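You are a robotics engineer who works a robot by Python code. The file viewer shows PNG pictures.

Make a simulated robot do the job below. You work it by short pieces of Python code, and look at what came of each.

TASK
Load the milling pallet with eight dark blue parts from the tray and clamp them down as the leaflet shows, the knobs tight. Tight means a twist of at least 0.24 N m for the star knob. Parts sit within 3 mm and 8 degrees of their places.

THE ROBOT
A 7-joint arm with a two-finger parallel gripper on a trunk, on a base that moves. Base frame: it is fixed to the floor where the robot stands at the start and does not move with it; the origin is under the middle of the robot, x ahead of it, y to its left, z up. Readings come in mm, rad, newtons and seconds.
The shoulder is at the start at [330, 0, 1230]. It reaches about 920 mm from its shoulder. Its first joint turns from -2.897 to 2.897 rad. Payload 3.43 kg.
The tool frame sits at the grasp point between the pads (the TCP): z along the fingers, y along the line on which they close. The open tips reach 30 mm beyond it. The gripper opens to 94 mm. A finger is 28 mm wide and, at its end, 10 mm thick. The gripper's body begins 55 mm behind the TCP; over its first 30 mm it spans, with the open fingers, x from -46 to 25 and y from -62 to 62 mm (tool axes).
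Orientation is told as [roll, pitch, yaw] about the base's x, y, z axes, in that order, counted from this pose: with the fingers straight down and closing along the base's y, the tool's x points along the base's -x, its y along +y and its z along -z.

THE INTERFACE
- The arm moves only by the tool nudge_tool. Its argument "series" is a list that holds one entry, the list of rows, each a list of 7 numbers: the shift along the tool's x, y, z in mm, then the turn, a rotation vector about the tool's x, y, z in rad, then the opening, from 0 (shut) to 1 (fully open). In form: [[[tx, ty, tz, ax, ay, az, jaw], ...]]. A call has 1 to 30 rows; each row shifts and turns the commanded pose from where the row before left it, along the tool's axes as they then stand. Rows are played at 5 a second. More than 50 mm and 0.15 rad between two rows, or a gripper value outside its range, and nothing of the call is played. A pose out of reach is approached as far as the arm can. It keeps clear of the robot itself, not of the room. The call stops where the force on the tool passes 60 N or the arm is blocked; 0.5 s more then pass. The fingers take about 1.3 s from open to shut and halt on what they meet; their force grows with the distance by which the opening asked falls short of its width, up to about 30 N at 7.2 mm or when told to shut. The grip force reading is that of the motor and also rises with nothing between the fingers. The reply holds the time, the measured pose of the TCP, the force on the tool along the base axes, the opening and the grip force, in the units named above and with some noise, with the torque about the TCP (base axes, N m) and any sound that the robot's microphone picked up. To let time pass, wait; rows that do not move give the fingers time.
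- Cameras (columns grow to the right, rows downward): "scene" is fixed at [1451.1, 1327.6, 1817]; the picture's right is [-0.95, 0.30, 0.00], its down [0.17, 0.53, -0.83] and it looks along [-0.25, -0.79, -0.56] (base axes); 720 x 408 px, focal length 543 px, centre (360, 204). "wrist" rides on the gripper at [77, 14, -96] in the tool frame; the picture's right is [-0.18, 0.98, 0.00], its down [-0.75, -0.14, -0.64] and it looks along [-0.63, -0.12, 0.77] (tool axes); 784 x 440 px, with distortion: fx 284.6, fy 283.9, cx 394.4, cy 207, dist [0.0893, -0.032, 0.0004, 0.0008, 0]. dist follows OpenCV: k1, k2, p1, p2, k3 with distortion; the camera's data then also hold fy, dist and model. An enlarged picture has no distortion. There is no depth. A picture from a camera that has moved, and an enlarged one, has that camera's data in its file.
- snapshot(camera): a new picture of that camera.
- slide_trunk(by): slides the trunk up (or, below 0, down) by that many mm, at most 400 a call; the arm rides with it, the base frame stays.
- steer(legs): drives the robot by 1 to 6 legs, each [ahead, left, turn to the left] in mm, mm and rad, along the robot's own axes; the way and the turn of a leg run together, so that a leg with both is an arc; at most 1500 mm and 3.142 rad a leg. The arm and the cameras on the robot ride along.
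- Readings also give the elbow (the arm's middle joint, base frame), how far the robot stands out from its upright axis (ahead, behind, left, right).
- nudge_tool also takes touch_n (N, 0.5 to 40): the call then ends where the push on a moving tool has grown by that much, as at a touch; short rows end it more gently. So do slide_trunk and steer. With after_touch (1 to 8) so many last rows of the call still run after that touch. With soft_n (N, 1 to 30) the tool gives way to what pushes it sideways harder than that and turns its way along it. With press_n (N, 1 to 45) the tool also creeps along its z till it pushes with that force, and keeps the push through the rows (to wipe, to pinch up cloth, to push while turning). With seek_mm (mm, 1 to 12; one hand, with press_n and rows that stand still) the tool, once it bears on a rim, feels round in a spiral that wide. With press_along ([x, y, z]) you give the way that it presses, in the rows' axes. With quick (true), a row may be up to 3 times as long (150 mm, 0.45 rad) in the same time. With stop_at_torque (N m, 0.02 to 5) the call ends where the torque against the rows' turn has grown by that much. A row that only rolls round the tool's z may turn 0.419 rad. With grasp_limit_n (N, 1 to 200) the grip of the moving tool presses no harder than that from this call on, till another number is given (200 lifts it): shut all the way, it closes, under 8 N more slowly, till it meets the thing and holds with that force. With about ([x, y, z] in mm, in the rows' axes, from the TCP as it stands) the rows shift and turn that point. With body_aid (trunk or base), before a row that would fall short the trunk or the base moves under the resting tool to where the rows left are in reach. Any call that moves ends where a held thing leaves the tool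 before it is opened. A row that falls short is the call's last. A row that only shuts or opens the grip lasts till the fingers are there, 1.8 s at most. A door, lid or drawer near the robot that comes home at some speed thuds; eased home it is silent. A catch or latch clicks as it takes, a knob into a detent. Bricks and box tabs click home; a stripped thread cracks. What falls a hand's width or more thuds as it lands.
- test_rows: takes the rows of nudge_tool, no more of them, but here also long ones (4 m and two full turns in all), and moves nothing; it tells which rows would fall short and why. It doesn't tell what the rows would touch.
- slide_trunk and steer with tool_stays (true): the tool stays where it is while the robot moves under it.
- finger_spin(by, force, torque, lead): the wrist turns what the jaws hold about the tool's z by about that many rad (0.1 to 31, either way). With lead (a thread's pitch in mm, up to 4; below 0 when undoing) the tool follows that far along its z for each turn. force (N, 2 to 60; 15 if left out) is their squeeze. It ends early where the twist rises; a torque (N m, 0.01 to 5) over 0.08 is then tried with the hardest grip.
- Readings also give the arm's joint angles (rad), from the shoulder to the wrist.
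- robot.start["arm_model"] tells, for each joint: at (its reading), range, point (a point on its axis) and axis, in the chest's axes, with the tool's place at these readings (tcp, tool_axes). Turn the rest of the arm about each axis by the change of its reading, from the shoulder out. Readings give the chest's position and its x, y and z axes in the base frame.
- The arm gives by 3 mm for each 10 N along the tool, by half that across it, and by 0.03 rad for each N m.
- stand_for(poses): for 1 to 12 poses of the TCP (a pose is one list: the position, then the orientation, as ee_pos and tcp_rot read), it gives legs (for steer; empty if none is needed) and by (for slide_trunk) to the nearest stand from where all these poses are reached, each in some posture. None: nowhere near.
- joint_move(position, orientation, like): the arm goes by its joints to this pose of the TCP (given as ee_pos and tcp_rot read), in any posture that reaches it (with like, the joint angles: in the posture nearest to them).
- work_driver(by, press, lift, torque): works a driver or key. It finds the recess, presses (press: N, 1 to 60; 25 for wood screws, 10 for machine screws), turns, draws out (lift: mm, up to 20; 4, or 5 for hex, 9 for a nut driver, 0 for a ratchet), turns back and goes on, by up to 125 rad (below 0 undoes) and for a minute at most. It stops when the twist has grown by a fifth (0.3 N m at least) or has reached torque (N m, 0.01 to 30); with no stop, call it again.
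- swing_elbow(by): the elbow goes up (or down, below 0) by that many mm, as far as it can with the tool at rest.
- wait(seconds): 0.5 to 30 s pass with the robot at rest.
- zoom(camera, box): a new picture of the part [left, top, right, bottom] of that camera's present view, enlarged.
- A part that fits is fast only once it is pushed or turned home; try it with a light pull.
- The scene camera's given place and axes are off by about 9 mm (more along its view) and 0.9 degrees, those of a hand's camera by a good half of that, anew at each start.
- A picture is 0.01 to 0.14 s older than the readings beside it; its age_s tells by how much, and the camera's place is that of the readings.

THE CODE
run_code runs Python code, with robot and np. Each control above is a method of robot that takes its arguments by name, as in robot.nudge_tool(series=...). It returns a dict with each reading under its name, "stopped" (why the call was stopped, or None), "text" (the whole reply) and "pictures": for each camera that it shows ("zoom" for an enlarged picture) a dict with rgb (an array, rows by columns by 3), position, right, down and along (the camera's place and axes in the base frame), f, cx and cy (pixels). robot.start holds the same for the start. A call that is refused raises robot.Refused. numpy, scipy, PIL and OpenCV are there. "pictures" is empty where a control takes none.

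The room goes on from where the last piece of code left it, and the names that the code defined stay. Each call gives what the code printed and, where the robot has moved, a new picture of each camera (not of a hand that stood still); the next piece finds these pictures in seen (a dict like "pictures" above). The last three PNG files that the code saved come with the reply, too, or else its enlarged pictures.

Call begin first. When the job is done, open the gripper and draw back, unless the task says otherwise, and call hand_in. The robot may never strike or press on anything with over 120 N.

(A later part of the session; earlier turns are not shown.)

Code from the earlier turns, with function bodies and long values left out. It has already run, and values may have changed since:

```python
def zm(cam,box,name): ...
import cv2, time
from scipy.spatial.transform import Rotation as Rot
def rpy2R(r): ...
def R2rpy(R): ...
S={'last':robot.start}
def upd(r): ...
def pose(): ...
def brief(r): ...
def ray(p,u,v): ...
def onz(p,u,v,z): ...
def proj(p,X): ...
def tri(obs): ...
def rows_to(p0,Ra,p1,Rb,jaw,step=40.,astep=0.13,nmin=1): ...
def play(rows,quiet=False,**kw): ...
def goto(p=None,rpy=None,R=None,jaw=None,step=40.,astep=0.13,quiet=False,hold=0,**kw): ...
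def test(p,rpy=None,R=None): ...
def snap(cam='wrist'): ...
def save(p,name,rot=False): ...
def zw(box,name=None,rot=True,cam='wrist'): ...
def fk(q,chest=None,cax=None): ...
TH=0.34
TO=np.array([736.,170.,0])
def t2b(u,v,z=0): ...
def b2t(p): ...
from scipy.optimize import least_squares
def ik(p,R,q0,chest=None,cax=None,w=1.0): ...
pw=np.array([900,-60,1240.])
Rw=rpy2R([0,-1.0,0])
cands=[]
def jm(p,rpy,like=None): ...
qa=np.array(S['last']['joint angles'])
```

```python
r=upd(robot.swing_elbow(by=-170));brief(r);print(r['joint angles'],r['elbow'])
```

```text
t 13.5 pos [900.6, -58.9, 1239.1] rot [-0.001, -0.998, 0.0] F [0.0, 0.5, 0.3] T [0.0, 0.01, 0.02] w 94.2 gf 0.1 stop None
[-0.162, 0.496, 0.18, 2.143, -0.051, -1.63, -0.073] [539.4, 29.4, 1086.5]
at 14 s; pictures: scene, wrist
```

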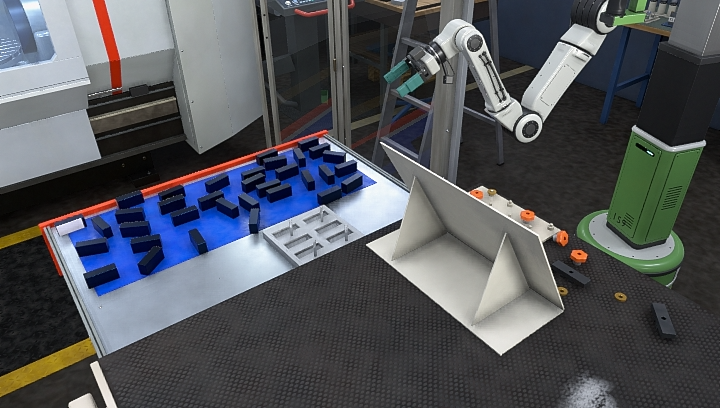

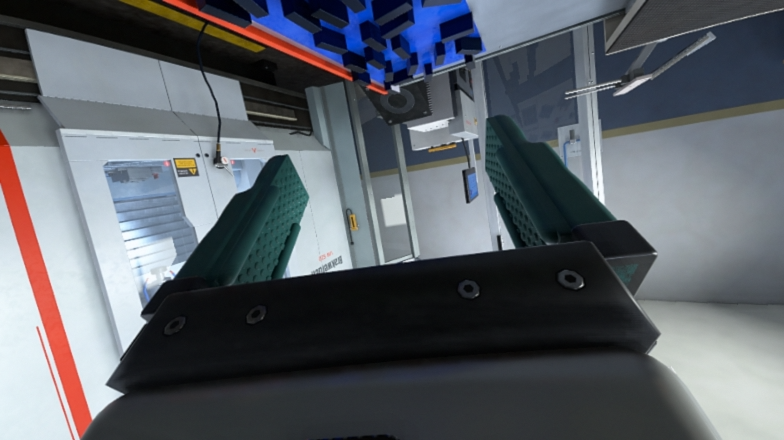

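```python
q,e=ik(np.array([880,-20,1250.]),rpy2R([0,-0.7,0]),cands[4]);print(q,e,fk(q)[0][3])
r=jm([880,-20,1250],[0,-0.7,0],q)
```

```text
[ 0.958  1.164 -1.383  2.23   0.702 -1.638  1.037] 0.0033414325364078262 [ 556.739 -259.019 1254.39 ]
t 17.6 pos [879.5, -20.0, 1249.9] rot [-0.002, -0.703, -0.001] F [-0.1, 0.0, 0.3] T [0.0, 0.03, -0.05] w 94.2 gf 0.1 stop None
   q [0.951, 1.141, -1.37, 2.234, 0.686, -1.655, 1.023] elbow [555.6, -257.8, 1244.6]
at 18 s; pictures: scene, wrist
```

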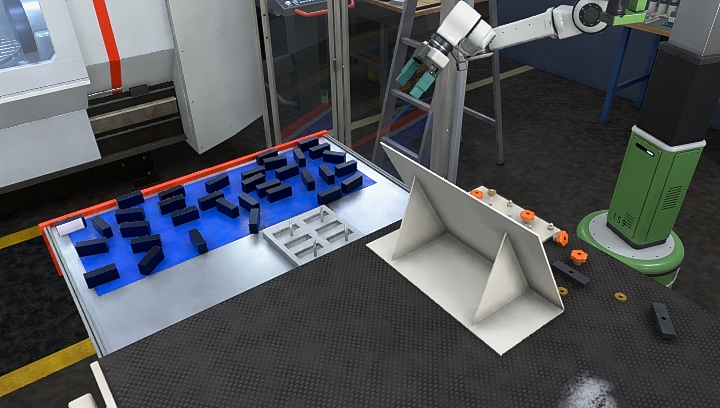

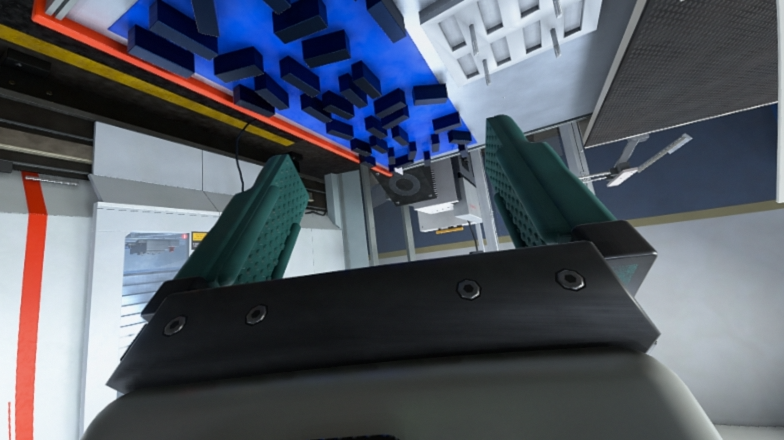

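```python
r=goto([770,-40,1240],[0,0,0]);print(r['joint angles'],r['elbow'])
r=upd(robot.swing_elbow(by=60));print(r['joint angles'],r['elbow'])
def drive_to(u,v,h=TH,**kw):
    x,y,th=S['last']['robot x, y, heading']
    tgt=t2b(u,v)[:2]
    legs=[]
    dth=h-th
    if abs(dth)>0.015: legs.append([0,0,float(dth)]);th=h
    d=tgt-np.array([x,y]);c,s=np.cos(th),np.sin(th)
    legs.append([float(c*d[0]+s*d[1]),float(-s*d[0]+c*d[1]),0])
    r=upd(robot.steer(legs=legs,**kw));brief(r)
    x,y,th=r['robot x, y, heading'];print('   base(table)',b2t([x,y,0]),th,'tcp',b2t(r['ee_pos']));return r
x,y,th=S['last']['robot x, y, heading']
r=upd(robot.steer(legs=[[100,-200,0]]));brief(r)
r=drive_to(-400,-170)
```

```text
t 19.9 pos [771.3, -40.3, 1239.9] rot [0.003, 0.001, 0.001] F [-0.7, 0.2, 0.0] T [0.01, 0.02, 0.01] w 94.2 gf 0.3 stop None
    joints allow a turn about the tool's z of: [1.745, -4.189]
[1.031, 1.529, -1.382, 2.204, 1.649, -1.745, 1.175] [551.5, -300.9, 1383.6]
[1.049, 1.679, -1.496, 2.204, 1.703, -1.566, 1.159] [545.9, -301.3, 1441.1]
t 22.6 pos [871.7, -242.4, 1240.9] rot [0.004, 0.001, -0.001] F [0.3, 0.1, 0.0] T [0.0, 0.01, 0.01] w 94.2 gf 0.1 stop None
t 26.9 pos [1150.8, 101.6, 1240.0] rot [0.002, 0.003, 0.347] F [0.4, -0.2, 0.2] T [0.0, -0.02, -0.01] w 94.2 gf 0.0 stop None
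   base(table) [-405.921 -168.475    0.   ] 0.347 tcp [ 368.244 -202.815 1240.   ]
at 27 s; pictures: scene, wrist
```

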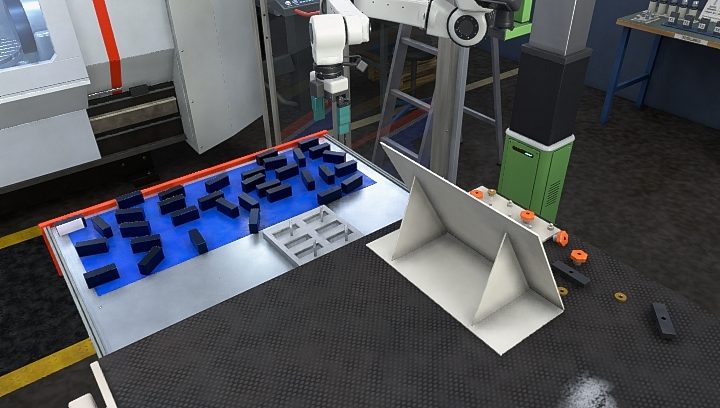

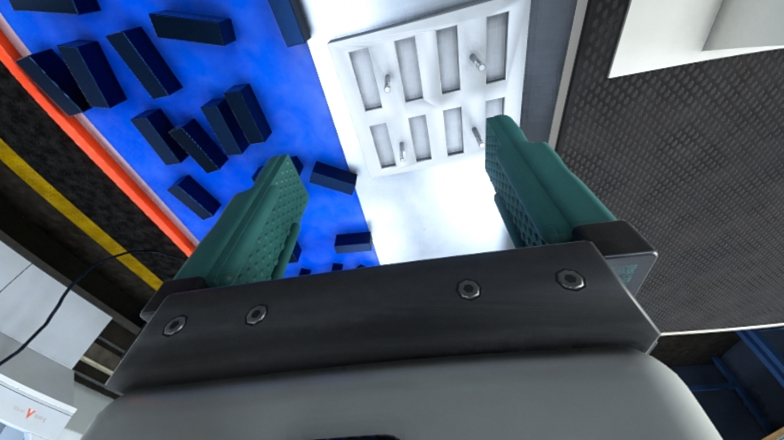

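```python
def tR(yaw=0,pitch=0,roll=0): return rpy2R([roll,pitch,TH+yaw])
def got(u,v,z,yaw=0,pitch=0,roll=0,**kw): return goto(t2b(u,v,z),R=tR(yaw,pitch,roll),**kw)
def tpose():
    p,R=pose();e=R2rpy(R);return b2t(p),np.array([e[2]-TH,e[1],e[0]])
def meas(n=3):
    P=[];Rs=[]
    for i in range(n):
        r=upd(robot.wait(seconds=0.5));P.append(r['ee_pos']);Rs.append(rpy2R(r['tcp_rot']))
    return np.mean(P,0),Rot.from_matrix(np.array(Rs)).mean().as_matrix(),np.std(P,0)
r=got(440,-170,1110,0,0.25)
print(r['joint angles'],b2t(r['elbow']))
print(meas(5))
rr=robot.snapshot(camera='wrist');print(rr.keys(), rr['text'])
for i in range(3):
    p=snap();print(p['position'],p['along'])
p=zw([250,0,620,210],'a.png')
print({a:b for a,b in p.items() if a!='rgb'})
```

```text
t 28.6 pos [1207.3, 156.8, 1108.8] rot [-0.001, 0.249, 0.343] F [-0.4, -0.2, -0.3] T [0.03, 0.06, 0.03] w 94.2 gf 0.1 stop None
    joints allow a turn about the tool's z of: [2.094, -3.84]
[0.735, 1.497, -1.698, 1.703, 1.686, -1.595, 0.972] [ 228.015 -384.236 1360.6  ]
(array([1207.3 ,  156.8 , 1108.94]), array([[-0.913, -0.337, -0.232],
       [-0.326,  0.942, -0.084],
       [ 0.246, -0.001, -0.969]]), array([0.   , 0.   , 0.049]))
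dict_keys(['stopped', 'text', 'taken', 'pictures']) taken
[1155.4  153.5 1222.3] [ 0.44   0.029 -0.898]
[1155.4  153.5 1222.3] [ 0.44   0.029 -0.898]
[1155.4  153.5 1222.3] [ 0.44   0.029 -0.898]
{'position': array([1155.4,  153.5, 1222.3]), 'right': array([-0.163,  0.986, -0.048]), 'down': array([0.883, 0.167, 0.438]), 'along': array([ 0.44 ,  0.029, -0.898]), 'f': 621.3, 'cx': 310.4, 'cy': 436.8, 'age_s': 0.113}
at 31 s; pictures: scene, wrist, a.png
```

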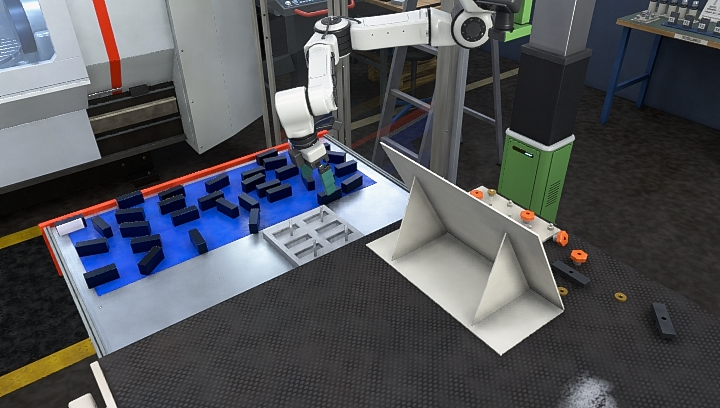

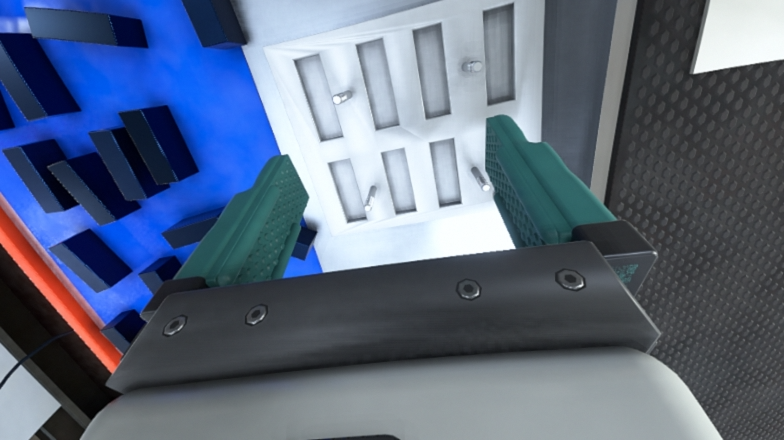

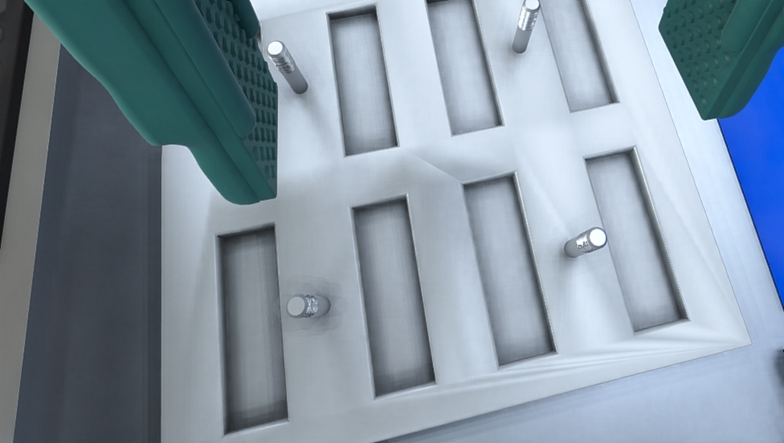

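```python
# nominal camera in tool frame from the reported data
def cam_in_tool(p,pos,R):
    Rc=np.array([p['right'],p['down'],p['along']]).T
    return R.T@(np.array(p['position'])-pos), R.T@Rc
pos,R=pose();tc0,Rc0=cam_in_tool(snap(),pos,R);U,_,Vt=np.linalg.svd(Rc0);Rc0=U@Vt
print(tc0,Rc0)
CAL={'x':np.zeros(6)}
def fix(p,x=None):
    # apply the mount correction (camera axes) to a wrist picture dict
    x=CAL['x'] if x is None else x
    q=dict(p);raw=p.get('raw',p)
    Rc=np.array([raw['right'],raw['down'],raw['along']]).T
    U,_,Vt=np.linalg.svd(Rc);Rc=U@Vt
    q['raw']={k:raw[k] for k in ('position','right','down','along')}
    q['position']=np.array(raw['position'])+Rc@x[:3]
    Rn=Rc@Rot.from_rotvec(x[3:]).as_matrix()
    q['right'],q['down'],q['along']=Rn.T
    return q
def wsnap():
    p=fix(snap());p['tool']=pose();return p
def zoom_at(full,X,half=32):
    u,v=proj(full,X)[0]
    hw,hh=half,half*440/784
    if not(3<u<781 and 3<v<437): return None
    u=min(max(u,hw),784-hw);v=min(max(v,hh),440-hh)
    p=fix(robot.zoom(camera='wrist',box=[int(round(b)) for b in (u-hw,v-hh,u+hw,v+hh)])['pictures']['zoom']);p['tool']=pose()
    return p
def ortho(p,u0,u1,v0,v1,z,res=0.1):
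    # top view in table axes: picture up = +u, picture left = +v
    us=np.arange(u1,u0,-res)-res/2;vs=np.arange(v1,v0,-res)-res/2
    Vv,Uu=np.meshgrid(vs,us);c,s=np.cos(TH),np.sin(TH)
    X=np.stack([TO[0]+Uu*c-Vv*s,TO[1]+Uu*s+Vv*c,np.full_like(Uu,z)],-1).reshape(-1,3)
    m=proj(p,X).reshape(*Uu.shape,2).astype(np.float32)-0.5
    return cv2.remap(p['rgb'],m[...,0],m[...,1],cv2.INTER_LINEAR)
wA=wsnap();wprev=fix(seen['wrist'])
V0=wA
r=got(400,-200,1130,0.0,0.0);wB=wsnap()
save(wB,'a.png')
```

```text
[ 76.391  14.249 -97.599] [[-0.185 -0.753 -0.632]
 [ 0.983 -0.141 -0.12 ]
 [ 0.001 -0.643  0.766]]
t 32.1 pos [1177.9, 115.0, 1129.5] rot [-0.001, -0.001, 0.339] F [0.7, 0.5, -0.1] T [-0.01, 0.0, 0.02] w 94.2 gf 0.0 stop None
    joints allow a turn about the tool's z of: [1.92, -4.014]
at 32 s; pictures: scene, wrist, a.png
```

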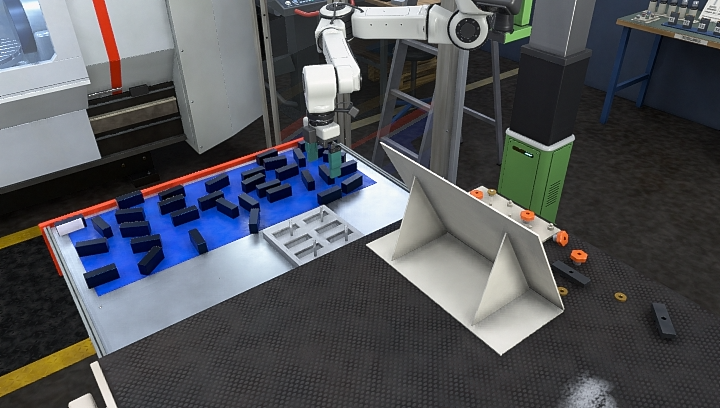

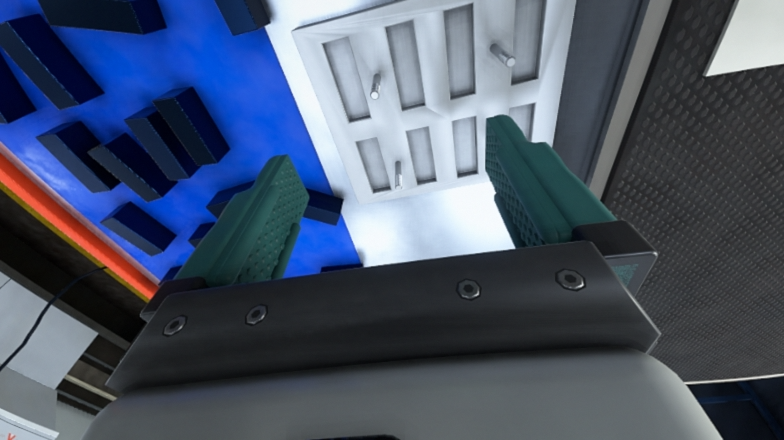

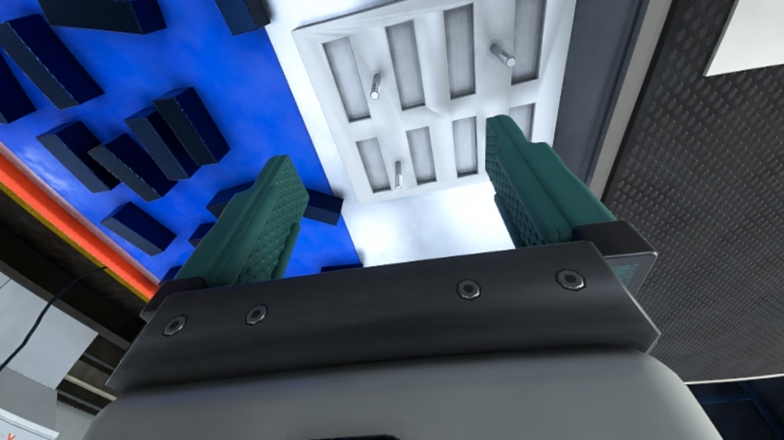

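```python
print(cam_in_tool(wB,*wB['tool']))
print(cam_in_tool(wA,*wA['tool']))
for nm,(a,b) in dict(NR=((336,100),(375,95)),NL=((478,66),(511,62)),FR=((368,207),(398,187))).items():
    X,e=tri([(wA,*a),(wB,*b)]);print(nm,b2t(X),e)
print(b2t(tri([(wA,264,48),(wB,292,31)])[0]))
print(S['last']['text'])
r=upd(robot.wait(seconds=0.5));print(r['ee_pos'],snap()['position'])
```

```text
(array([ 75.317,  13.663, -98.789]), array([[-0.185, -0.754, -0.63 ],
       [ 0.983, -0.143, -0.117],
       [-0.002, -0.641,  0.768]]))
(array([ 76.391,  14.249, -97.599]), array([[-0.185, -0.753, -0.632],
       [ 0.983, -0.141, -0.12 ],
       [ 0.001, -0.643,  0.766]]))
NR [ 403.461 -217.693  976.173] [0.34, 0.34]
NL [ 399.621 -105.654  976.588] [0.3, 0.3]
FR [ 503.765 -214.715  974.06 ] [0.9, 0.9]
[ 353.407 -285.647  920.322]
t: 32.1
ee_pos: [1177.9, 115.0, 1129.5]
tcp_rot: [-0.001, -0.001, 0.339]
wrist_force: [0.7, 0.5, -0.1]
ft_torque: [-0.01, 0.0, 0.02]
width: 94.2
grip_force: 0.0
joint angles: [0.976, 1.546, -1.717, 2.087, 1.477, -1.456, 1.127]
elbow: [1043.2, -195.8, 1377.8]
joints allow a turn about the tool's z of: [1.92, -4.014]
trunk travel left (down, up): [-594.0, 16.0]
robot x, y, heading: [409.2, -124.1, 0.347]
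stands out: [850.0, 450.0, 333.0, 356.0]
chest position: [722.5, -10.5, 1391.5]
chest axes: [[0.9404, 0.3402, -0.0001], [-0.3402, 0.9404, 0.0001], [0.0001, 0.0, 1.0]]
[1178.1, 115.2, 1129.1] [1102.4  103.1 1227.8]
at 33 s; pictures: scene, wrist
```

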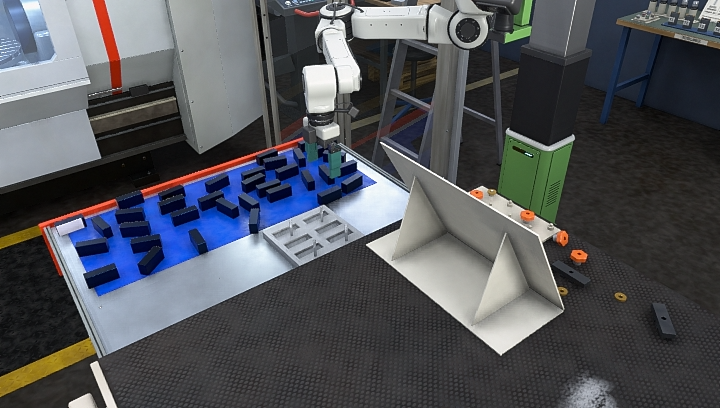

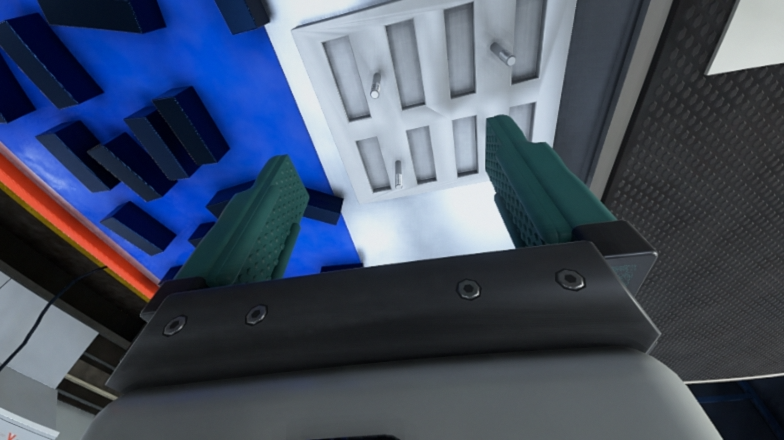

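```python
STUD={'NR':[403.5,-217.7,976],'NL':[399.6,-105.7,976],'FR':[504.5,-214.7,976],'FL':[500.6,-102.6,976]}
VIEWS=[]
def collect():
    r=upd(robot.wait(seconds=0.5))
    full=wsnap();d={'full':full,'q':r['joint angles'],'z':{}}
    for k,s in STUD.items():
        z=zoom_at(full,t2b(*s),half=48)
        if z is not None: d['z'][k]=z
    VIEWS.append(d);print(len(VIEWS)-1,cam_in_tool(full,*full['tool'])[0],list(d['z']))
collect()
for a in [(430,-170,1060,0,0),(470,-170,1100,0,0.35),(380,-190,1100,0,-0.2),(440,-200,1090,0.8,0),(440,-190,1090,1.5,0),(440,-150,1110,-0.7,0),(440,-160,1100,-1.5,0),(470,-160,1100,-2.3,0),(470,-170,1100,-3.1,0)]:
    r=got(*a,quiet=True)
    if r['stopped'] or 'out of reach' in r['text']: brief(r)
    collect()
tiles=[]
for d in VIEWS:
    row=[]
    for k,s in STUD.items():
        row.append(ortho(d['z'][k],s[0]-12,s[0]+12,s[1]-12,s[1]+12,s[2],0.2) if k in d['z'] else np.zeros((120,120,3),np.uint8))
    tiles.append(np.vstack([t[:120,:120] for t in row]))
save(np.hstack(tiles),'a.png')
```

```text
0 [ 75.189  13.725 -98.789] ['NR', 'NL', 'FR', 'FL']
1 [ 74.858  12.866 -97.388] ['NR', 'NL', 'FR', 'FL']
2 [ 77.899  13.562 -95.636] ['NR', 'NL', 'FR', 'FL']
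3 [ 76.61   14.213 -97.489] ['NR', 'NL', 'FR', 'FL']
4 [ 77.252  15.577 -97.123] ['NR', 'NL', 'FR', 'FL']
5 [ 77.24   13.051 -97.608] ['NR', 'NL', 'FR', 'FL']
6 [ 76.645  13.223 -95.689] ['NR', 'FR', 'FL']
7 [ 75.024  14.762 -96.91 ] ['NR', 'NL', 'FR']
t 52.3 pos [1230.6, 174.0, 1100.9] rot [-0.001, 0.007, -1.865] F [-0.1, -0.7, -0.2] T [-0.01, -0.03, -0.01] w 94.2 gf 0.0 stop None
    out of reach, approached as far as the arm can: row 7 (row 7: joint 6, 7 at its end (1 is at the shoulder); short by 3.0 mm and 0.105 rad) | joints allow a turn about the tool's z of: [0.0, -6.283]
8 [ 76.014  13.372 -95.683] ['NR', 'NL', 'FR']
t 53.2 pos [1230.1, 174.4, 1100.1] rot [0.001, 0.004, -1.861] F [-0.2, 0.9, 0.7] T [0.01, 0.0, -0.03] w 94.2 gf 0.0 stop None
    out of reach, approached as far as the arm can: row 1 (row 1: joint 6, 7 at its end (1 is at the shoulder); short by 1.0 mm and 0.122 rad) | joints allow a turn about the tool's z of: [0.0, -6.283]
9 [ 76.627  16.445 -95.85 ] ['NR', 'NL', 'FR']
at 54 s; pictures: scene, wrist, a.png
```

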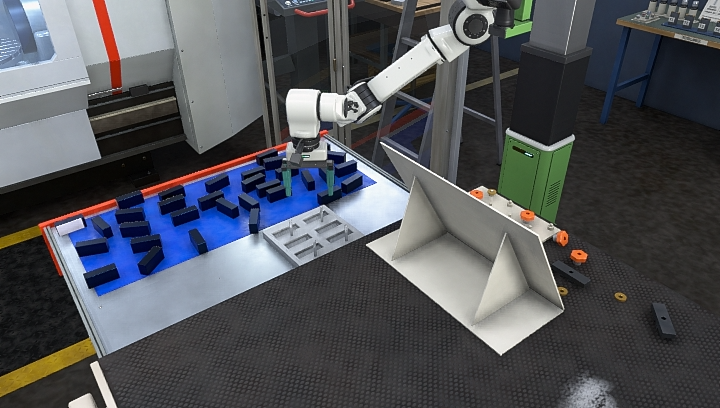

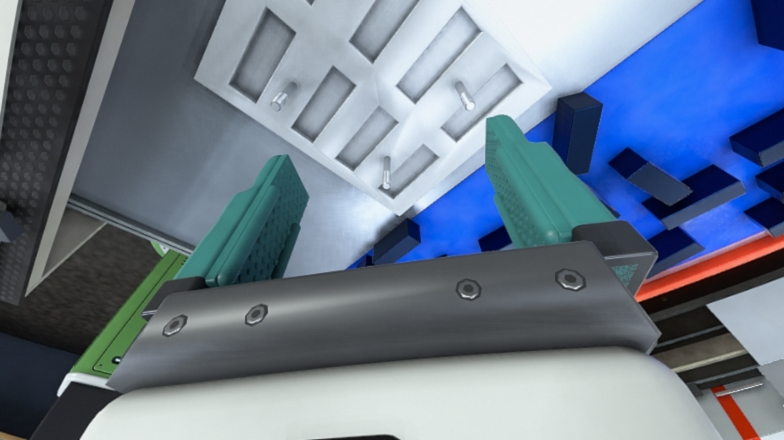

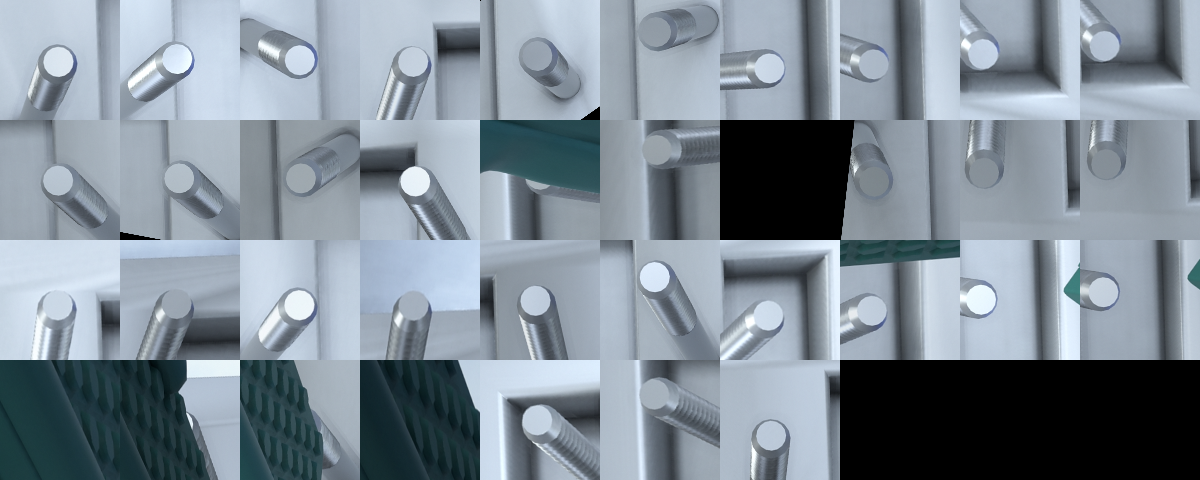

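```python
from scipy import ndimage as ndi
def circfit(img,res,rad,search=None,sig=1.0,c0=None):
    g=cv2.cvtColor(img,cv2.COLOR_RGB2GRAY).astype(np.float32) if img.ndim==3 else img.astype(np.float32)
    g=ndi.gaussian_filter(g,sig);gy,gx=np.gradient(g)
    H,W=g.shape;a=np.linspace(0,2*np.pi,72,endpoint=False);ca,sa=np.cos(a),np.sin(a)
    def score(x,y,r):
        xs=x[...,None]+r*ca;ys=y[...,None]+r*sa
        GX=ndi.map_coordinates(gx,[ys,xs],order=1);GY=ndi.map_coordinates(gy,[ys,xs],order=1)
        return np.sqrt(np.abs(GX*ca+GY*sa)).mean(-1)-0.5*np.sqrt(np.abs(-GX*sa+GY*ca)).mean(-1)
    s=(search/res) if search else min(H,W)/2-rad/res
    cx,cy=((W-1)/2,(H-1)/2) if c0 is None else c0
    x,y=np.meshgrid(np.arange(cx-s,cx+s,2.),np.arange(cy-s,cy+s,2.))
    sc_=score(x,y,rad/res);i=np.unravel_index(sc_.argmax(),sc_.shape);bx,by=x[i],y[i]
    best=None
    x,y=np.meshgrid(np.arange(bx-3,bx+3,.25),np.arange(by-3,by+3,.25))
    for r in rad/res*np.linspace(0.92,1.08,9):
        sc_=score(x,y,r);i=np.unravel_index(sc_.argmax(),sc_.shape)
        if best is None or sc_[i]>best[0]: best=(sc_[i],x[i],y[i],r*res)
    return best
OBS=[];tiles=[]
bad={(4,'NL'),(0,'FL'),(1,'FL'),(2,'FL'),(3,'FL')}
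for i,d in enumerate(VIEWS):
    row=[]
    for k,s in STUD.items():
        t=np.zeros((120,120,3),np.uint8)
        if k in d['z'] and (i,k) not in bad:
            o=ortho(d['z'][k],s[0]-14,s[0]+14,s[1]-14,s[1]+14,s[2],0.1)
            sc_,x,y,rr=circfit(o,0.1,2.9)
            uu=s[0]+14-(y+.5)*.1;vv=s[1]+14-(x+.5)*.1
            px=proj(d['z'][k],t2b(uu,vv,s[2]))[0]
            OBS.append((i,k,d['z'][k],px))
            o=o.copy();cv2.circle(o,(int(x),int(y)),int(rr/.1),(255,0,0),1);t=cv2.resize(o,(120,120),interpolation=cv2.INTER_AREA)
        row.append(t)
    tiles.append(np.vstack(row))
save(np.hstack(tiles),'a.png')
names=list(STUD)
TCN=np.array([77,14,-96.]);RCN=Rc0.copy()
def camfrom(p,x,mode):
    if mode=='cam': return fix(p,x)
    pos,R=p['tool'];q=dict(p);Rc=R@RCN
    q['position']=pos+R@TCN+Rc@x[:3];q['right'],q['down'],q['along']=(Rc@Rot.from_rotvec(x[3:]).as_matrix()).T
    return q
def res_(x,mode):
    out=[]
    for i,k,p,px in OBS:
        o,d=ray(camfrom(p,x[:6],mode),*px);X=t2b(*x[6+3*names.index(k):9+3*names.index(k)])
        e=(X-o)-d*(d@(X-o));out.append(e)
    return np.concatenate(out)
x0=np.r_[np.zeros(6),np.concatenate([STUD[k] for k in names])]
for mode in ('cam','tool'):
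    s=least_squares(res_,x0,args=(mode,),loss='soft_l1',f_scale=0.5,x_scale=np.r_[1,1,1,.005,.005,.005,np.ones(12)])
    print(mode,s.x[:3],s.x[3:6]*57.3,'\n',s.x[6:].reshape(4,3),'rms',np.sqrt((s.fun**2).mean()))
    e=s.fun.reshape(-1,3)
    for i in range(len(VIEWS)): print('  ',i,[np.round(e[j],2).tolist() for j,o in enumerate(OBS) if o[0]==i])
```

```text
cam [1.319 1.829 6.868] [0.381 0.097 1.301] 
 [[ 406.297 -212.692  976.266]
 [ 405.293 -103.183  975.86 ]
 [ 503.501 -211.35   976.67 ]
 [ 501.623 -102.479  977.2  ]] rms 0.5981685760510995
   0 [[-0.08, 0.96, -0.03], [0.32, -0.02, 0.05], [-0.41, 0.59, -0.21]]
   1 [[-0.31, 0.02, -0.11], [-0.26, 0.64, 0.19], [0.27, -0.04, 0.23]]
   2 [[-0.12, 0.08, -0.01], [0.08, 0.55, 0.08], [-0.08, 0.33, -0.07]]
   3 [[0.15, 0.11, 0.09], [0.36, -0.5, -0.11], [0.07, -0.32, 0.02]]
   4 [[1.38, -0.34, 0.04], [1.45, -0.51, 0.58], [1.44, -0.43, 0.11]]
   5 [[-0.3, -0.54, -0.07], [0.28, -0.36, -0.34], [-0.25, -0.26, -0.17], [-0.62, 0.14, 0.05]]
   6 [[0.15, 0.1, -0.02], [0.16, 0.15, 0.05], [-0.13, 0.1, -0.04]]
   7 [[0.13, 0.47, -0.28], [-3.27, -2.0, 0.73], [-0.08, 0.71, -0.36]]
   8 [[0.38, -0.25, 0.02], [0.52, 0.27, -0.31], [0.18, -0.18, 0.1]]
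   9 [[-1.11, -0.23, 0.52], [-0.9, 0.19, 0.44], [-1.39, -0.29, 0.03]]
tool [2.244 4.456 2.005] [ 0.914 -0.326  2.28 ] 
 [[ 403.803 -212.525  973.135]
 [ 404.712  -99.466  972.863]
 [ 504.235 -213.209  972.902]
 [ 504.948 -100.745  972.747]] rms 0.6272985259410756
   0 [[0.3, 0.98, 0.09], [0.24, 0.87, 0.4], [0.61, 0.56, 0.49]]
   1 [[0.62, 0.45, 0.11], [0.77, 0.38, 0.24], [0.68, -0.01, 0.58]]
   2 [[-0.39, -0.04, 0.03], [-0.17, -0.08, 0.02], [-0.57, -0.17, -0.17]]
   3 [[-0.88, -0.24, -0.52], [-1.38, -0.51, -0.84], [-0.24, -0.74, -0.38]]
   4 [[-0.31, 0.07, -0.01], [0.18, 0.05, 0.11], [0.21, -0.08, 0.0]]
   5 [[-0.14, -0.32, -0.04], [0.18, 0.12, 0.03], [-0.02, -0.28, -0.1], [0.16, 0.18, 0.17]]
   6 [[0.09, 0.32, -0.13], [-0.07, 0.2, -0.11], [-0.44, -0.09, -0.21]]
   7 [[0.24, -0.66, 0.39], [-3.25, -3.18, 0.83], [-0.22, -0.32, 0.05]]
   8 [[-0.22, 0.19, -0.04], [-0.12, 0.24, 0.03], [-0.78, 0.64, -0.35]]
   9 [[0.74, -0.48, 0.03], [0.78, -0.16, -0.38], [0.43, 0.06, 0.01]]
at 54 s; pictures: a.png
```

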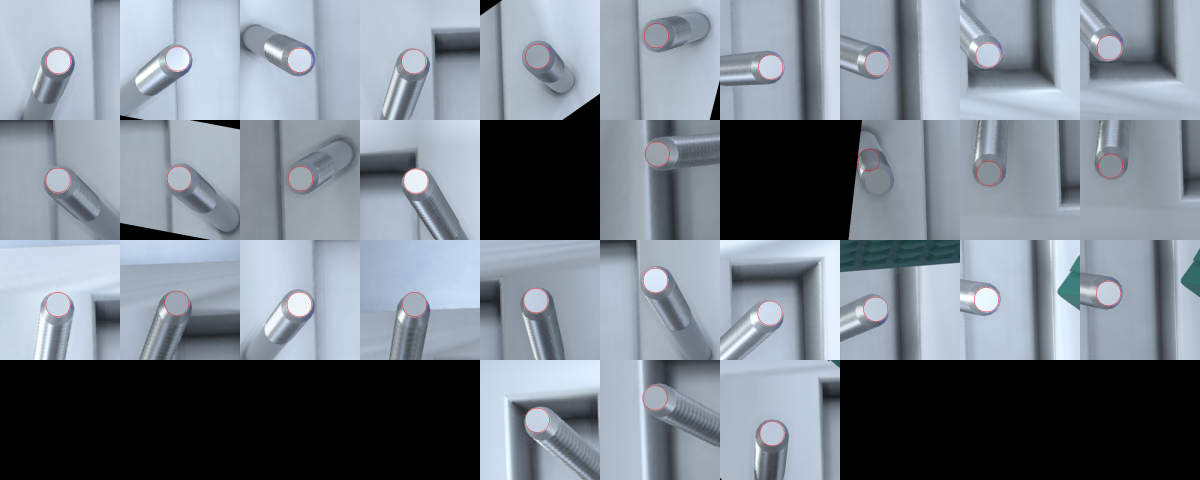

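```python
OBS=[o for o in OBS if (o[0],o[1])!=(7,'NL')]
r=got(430,-170,1060,0,0,quiet=True)
def tipuv(k,full,z=974):
    s=STUD[k];zz=zoom_at(full,t2b(s[0],s[1],z),half=48)
    o=ortho(zz,s[0]-12,s[0]+12,s[1]-12,s[1]+12,z,0.1);sc_,x,y,rr=circfit(o,0.1,2.9)
    px=proj(zz,t2b(s[0]+12-(y+.5)*.1,s[1]+12-(x+.5)*.1,z))[0]
    return np.array([(px[0]-zz['cx'])/zz['f'],(px[1]-zz['cy'])/zz['f']])
for i in range(8):
    if i%4==3: rows=[[0,0,0,0,0,0,1]]*3
    else: rows=[[20,0,0,0,0,0,1],[-20,0,0,0,0,0,1],[0,0,0,0,0,0,1]]
    r=play(rows,quiet=True);a=r['ee_pos']
    r=upd(robot.wait(seconds=0.5));f=wsnap()
    print(a,r['ee_pos'],r['tcp_rot'],f['position'],f['along'],tipuv('NR',f)*200,tipuv('NL',f)*200,r['joint angles'])
```

```text
[1199.3, 153.4, 1058.8] [1199.7, 153.5, 1058.9] [0.0, -0.002, 0.337] [1122.8  141.9 1155.3] [ 0.636  0.096 -0.766] [-57.607 -79.852] [  72.986 -111.054] [0.871, 1.244, -1.693, 1.899, 1.222, -1.566, 1.058]
[1199.1, 153.4, 1059.2] [1199.2, 153.3, 1059.3] [0.0, -0.002, 0.339] [1122.3  141.6 1155.7] [ 0.636  0.096 -0.766] [-57.344 -79.361] [  72.87  -110.433] [0.873, 1.237, -1.688, 1.901, 1.218, -1.573, 1.058]
[1199.6, 153.6, 1058.8] [1199.6, 153.5, 1058.8] [0.0, -0.002, 0.339] [1122.7  141.8 1155.2] [ 0.636  0.096 -0.766] [-57.695 -79.694] [  72.997 -110.923] [0.871, 1.232, -1.682, 1.897, 1.215, -1.578, 1.054]
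[1199.6, 153.6, 1058.8] [1199.6, 153.5, 1058.8] [0.0, -0.002, 0.337] [1122.7  141.9 1155.1] [ 0.636  0.096 -0.766] [-57.717 -79.659] [  73.005 -110.894] [0.871, 1.232, -1.682, 1.897, 1.215, -1.578, 1.054]
[1199.8, 153.5, 1059.1] [1199.7, 153.3, 1059.1] [0.0, -0.002, 0.337] [1122.8  141.7 1155.4] [ 0.636  0.096 -0.766] [-57.459 -79.834] [  73.159 -111.005] [0.871, 1.225, -1.677, 1.897, 1.21, -1.585, 1.051]
[1197.9, 152.3, 1061.1] [1198.2, 152.2, 1060.7] [0.0, -0.002, 0.337] [1121.6  141.2 1155.9] [ 0.635  0.096 -0.767] [-57.016 -79.629] [  72.958 -110.661] [0.873, 1.22, -1.672, 1.899, 1.206, -1.593, 1.049]
[1198.8, 154.0, 1058.3] [1198.9, 154.0, 1058.4] [0.0, -0.002, 0.337] [1121.3  141.1 1155.6] [ 0.635  0.096 -0.767] [-57.058 -79.298] [  73.218 -110.373] [0.874, 1.213, -1.667, 1.899, 1.201, -1.599, 1.047]
[1198.9, 154.0, 1058.4] [1198.9, 154.0, 1058.4] [0.0, -0.002, 0.337] [1121.3  141.1 1155.5] [ 0.635  0.096 -0.767] [-57.082 -79.228] [  73.181 -110.297] [0.874, 1.213, -1.667, 1.899, 1.201, -1.599, 1.047]
at 68 s; pictures: scene, wrist, 170_zoom.png, 174_zoom.png, 175_zoom.png
```

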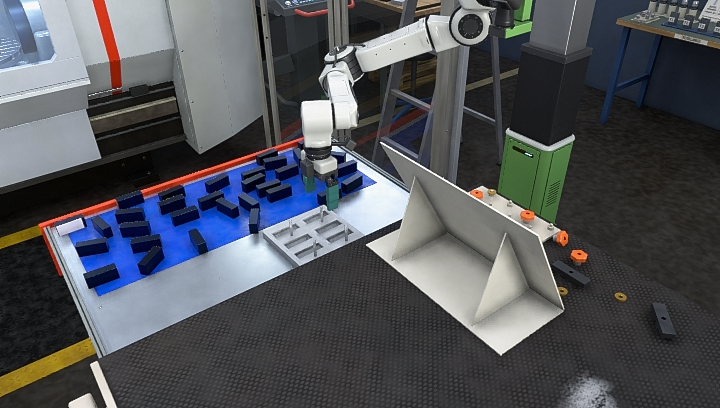

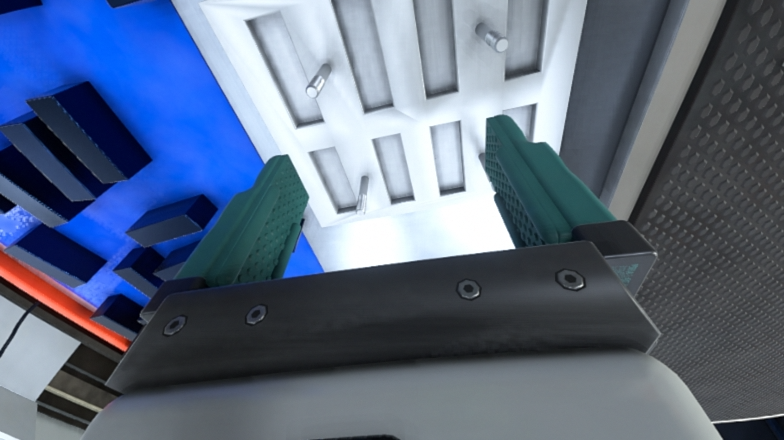

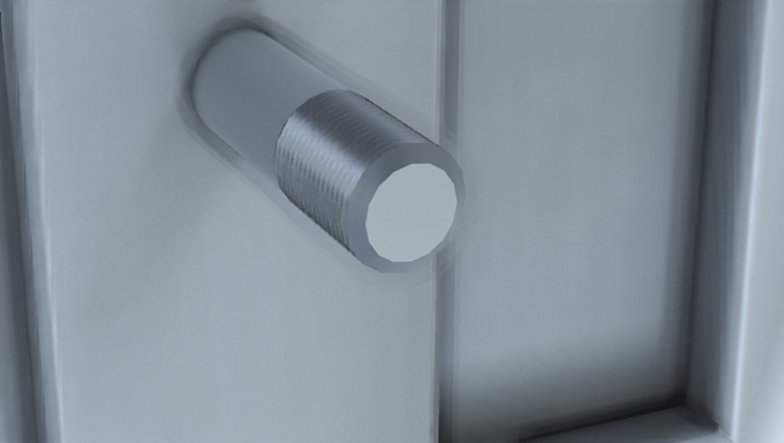

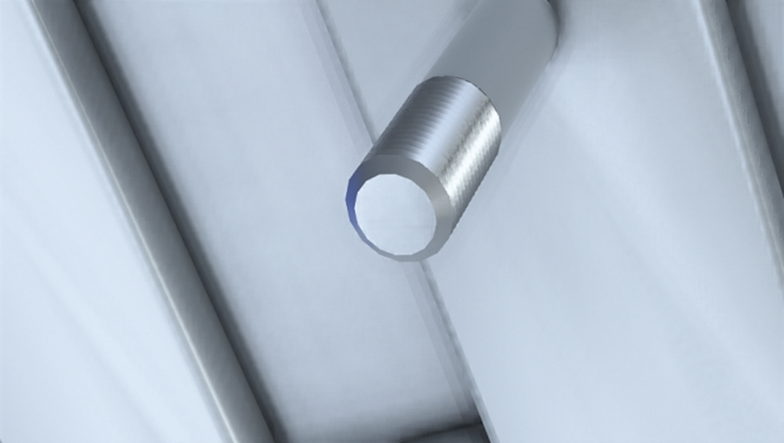

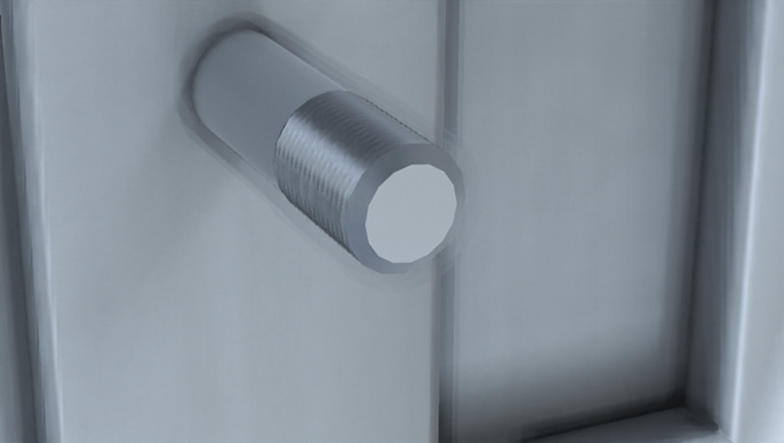

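```python
# own estimate of the commanded pose, refined by the readings
EST={'p':None,'R':None,'n':0}
def est_reset():
    p,R=pose();EST.update(p=p,R=R,n=1)
def play(rows,quiet=False,**kw):
    r=None
    if EST['p'] is None: est_reset()
    for i in range(0,len(rows),30):
        part=rows[i:i+30]
        r=upd(robot.nudge_tool(series=[part],**kw))
        p,R=EST['p'].copy(),EST['R'].copy()
        for w in part:
            p=p+R@np.array(w[:3]);R=R@Rot.from_rotvec(w[3:6]).as_matrix()
        pm,Rm=pose();dw=Rot.from_matrix(R.T@Rm).as_rotvec()
        special=any(k in kw for k in ('press_n','soft_n','seek_mm','about'))
        if r['stopped'] or 'out of reach' in r['text'] or special or np.linalg.norm(pm-p)>5 or np.linalg.norm(dw)>0.025:
            if not(r['stopped'] or special or 'out of reach' in r['text']): print('  (est off by',pm-p,dw,')')
            est_reset()
        else:
            moved=np.linalg.norm(p-EST['p'])>2 or np.linalg.norm(Rot.from_matrix(EST['R'].T@R).as_rotvec())>0.01
            k=1/(min(EST['n'],7)+1) if moved else 0
            EST.update(p=p+k*(pm-p),R=R@Rot.from_rotvec(k*dw).as_matrix(),n=EST['n']+(1 if moved else 0))
        S['jaw']=part[-1][6]
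        if r['stopped'] or 'out of reach' in r['text']: break
    if not quiet or r['stopped'] or 'out of reach' in r['text']: brief(r)
    return r
def goto(p=None,rpy=None,R=None,jaw=None,step=40.,astep=0.13,quiet=False,hold=0,**kw):
    if EST['p'] is None: est_reset()
    p0,Ra=EST['p'],EST['R']
    p1=p0 if p is None else np.array(p,float)
    Rb=R if R is not None else (Ra if rpy is None else rpy2R(rpy))
    if jaw is not None: S['jaw']=jaw
    rows=rows_to(p0,Ra,p1,Rb,S['jaw'],step,astep)+[[0,0,0,0,0,0,float(S['jaw'])]]*hold
    return play(rows,quiet=quiet,**kw)
def wsnap():
    p=fix(snap());p['tool']=pose();p['est']=(EST['p'].copy(),EST['R'].copy());return p
def zoom_at(full,X,half=32):
    u,v=proj(full,X)[0]
    hw,hh=half,half*440/784
    if not(3<u<781 and 3<v<437): return None
    u=min(max(u,hw),784-hw);v=min(max(v,hh),440-hh)
    p=fix(robot.zoom(camera='wrist',box=[int(round(b)) for b in (u-hw,v-hh,u+hw,v+hh)])['pictures']['zoom']);p['tool']=pose();p['est']=full.get('est')
    return p
est_reset()
STUD={'NR':[404.5,-212.6,974],'NL':[405,-101,974],'FR':[504,-212.5,974],'FL':[504,-101.5,974]}
n0=len(VIEWS)
for a in [(440,-165,1070,0,0.1),(470,-175,1075,0.1,0.45),(400,-170,1200,0,0.0),(480,-170,1200,0,0.4),(350,-175,1090,0,-0.3),(440,-165,1140,0.5,0.1,0),(450,-170,1120,1.0,0,0),(450,-180,1130,1.57,0.0,0),(450,-150,1110,1.57,0.3,0),(450,-170,1110,0,0.2,0.35),(450,-190,1130,0,0.2,-0.2),(450,-150,1130,-0.8,0.1,0),(450,-150,1120,-1.57,0.0,0),(450,-165,1130,-1.57,0.25,0),(450,-165,1050,0,0.2,0)]:
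    r=got(*a,quiet=True);collect()
print(S['last']['joint angles'])
```

```text
10 [ 76.814  14.929 -96.346] ['NR', 'NL', 'FR', 'FL']
11 [ 76.692  14.142 -97.391] ['NR', 'NL', 'FR', 'FL']
12 [ 75.403  12.84  -95.877] ['NR', 'NL', 'FR', 'FL']
13 [ 77.797  14.173 -95.618] ['NR', 'NL', 'FR', 'FL']
14 [ 76.748  13.458 -95.393] ['NR', 'NL', 'FR', 'FL']
15 [ 78.111  13.83  -94.821] ['NR', 'NL', 'FR', 'FL']
16 [ 75.793  13.661 -95.818] ['NL', 'FR', 'FL']
17 [ 77.138  14.009 -95.788] ['NR', 'NL', 'FR', 'FL']
18 [ 76.506  14.159 -95.206] ['NR', 'NL', 'FR', 'FL']
19 [ 77.548  13.646 -95.597] ['NR', 'NL', 'FR', 'FL']
20 [ 76.627  14.663 -94.661] ['NR', 'NL', 'FR', 'FL']
21 [ 76.377  12.222 -96.424] ['NR', 'NL', 'FR', 'FL']
22 [ 76.499  12.336 -95.811] ['NR', 'NL', 'FR']
23 [ 77.152  13.947 -96.66 ] ['NR', 'NL', 'FR', 'FL']
24 [ 77.21   13.003 -94.419] ['NR', 'NL', 'FR', 'FL']
[0.707, 1.398, -1.798, 1.632, 1.546, -1.47, 0.948]
at 100 s; pictures: scene, wrist, 277_zoom.png, 278_zoom.png, 279_zoom.png
```

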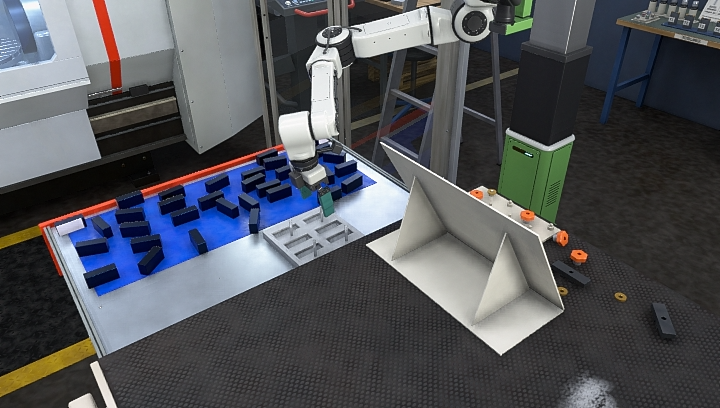

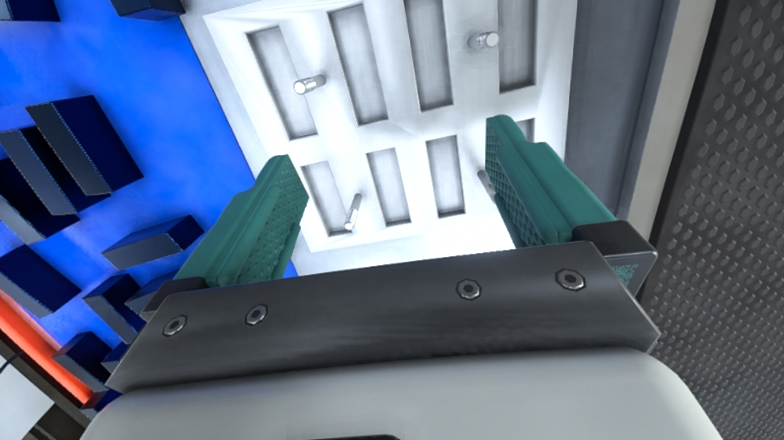

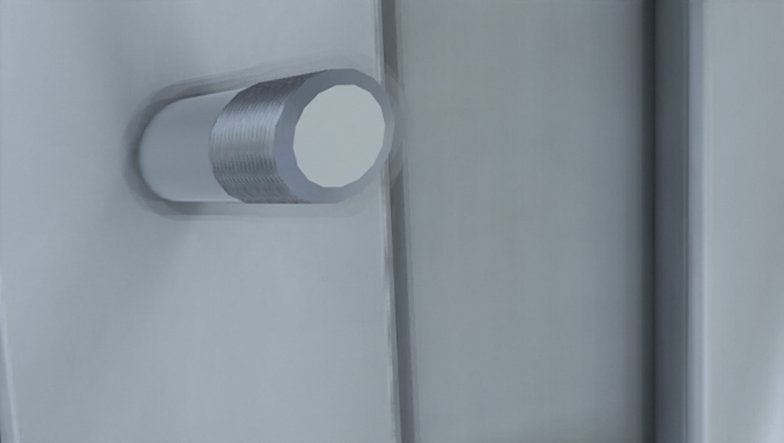

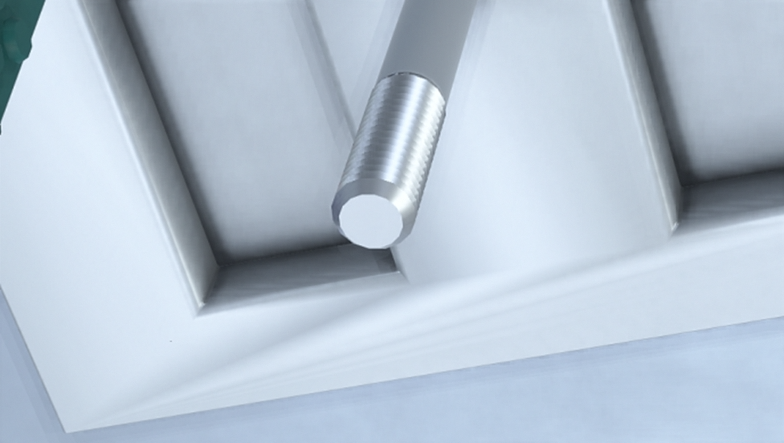

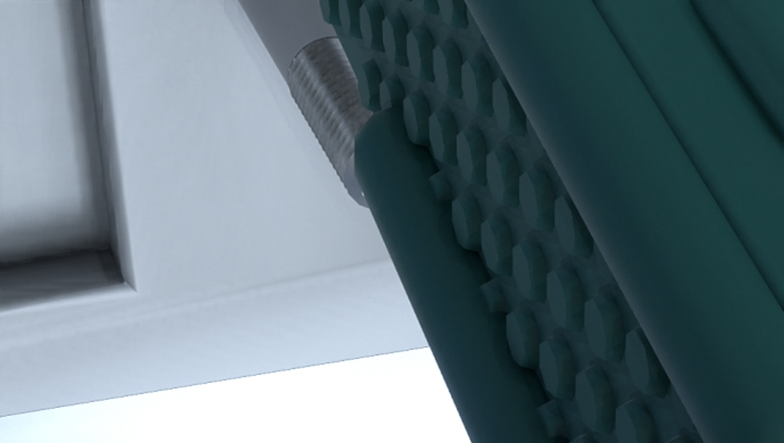

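```python
CAL['x']=np.r_[1.8,3.0,4.5,np.radians([0.6,-0.1,1.8])]
tiles=[];OBS2=[]
for i,d in enumerate(VIEWS):
    if i<n0: continue
    row=[]
    for k,s in STUD.items():
        t=np.zeros((80,80,3),np.uint8)
        if k in d['z']:
            zz=fix(d['z'][k])
            o=ortho(zz,s[0]-9,s[0]+9,s[1]-9,s[1]+9,s[2],0.1)
            sc_,x,y,rr=circfit(o,0.1,2.9,search=3.5)
            px=proj(zz,t2b(s[0]+9-(y+.5)*.1,s[1]+9-(x+.5)*.1,s[2]))[0]
            OBS2.append((i,k,zz,px))
            o=o.copy();cv2.circle(o,(int(x),int(y)),int(rr/.1),(255,0,0),2);t=cv2.resize(o,(80,80),interpolation=cv2.INTER_AREA)
            cv2.putText(t,str(i),(1,10),0,0.4,(255,255,0))
        row.append(t)
    tiles.append(np.vstack(row))
save(np.hstack(tiles),'a.png')
```

```text
at 100 s; pictures: a.png
```

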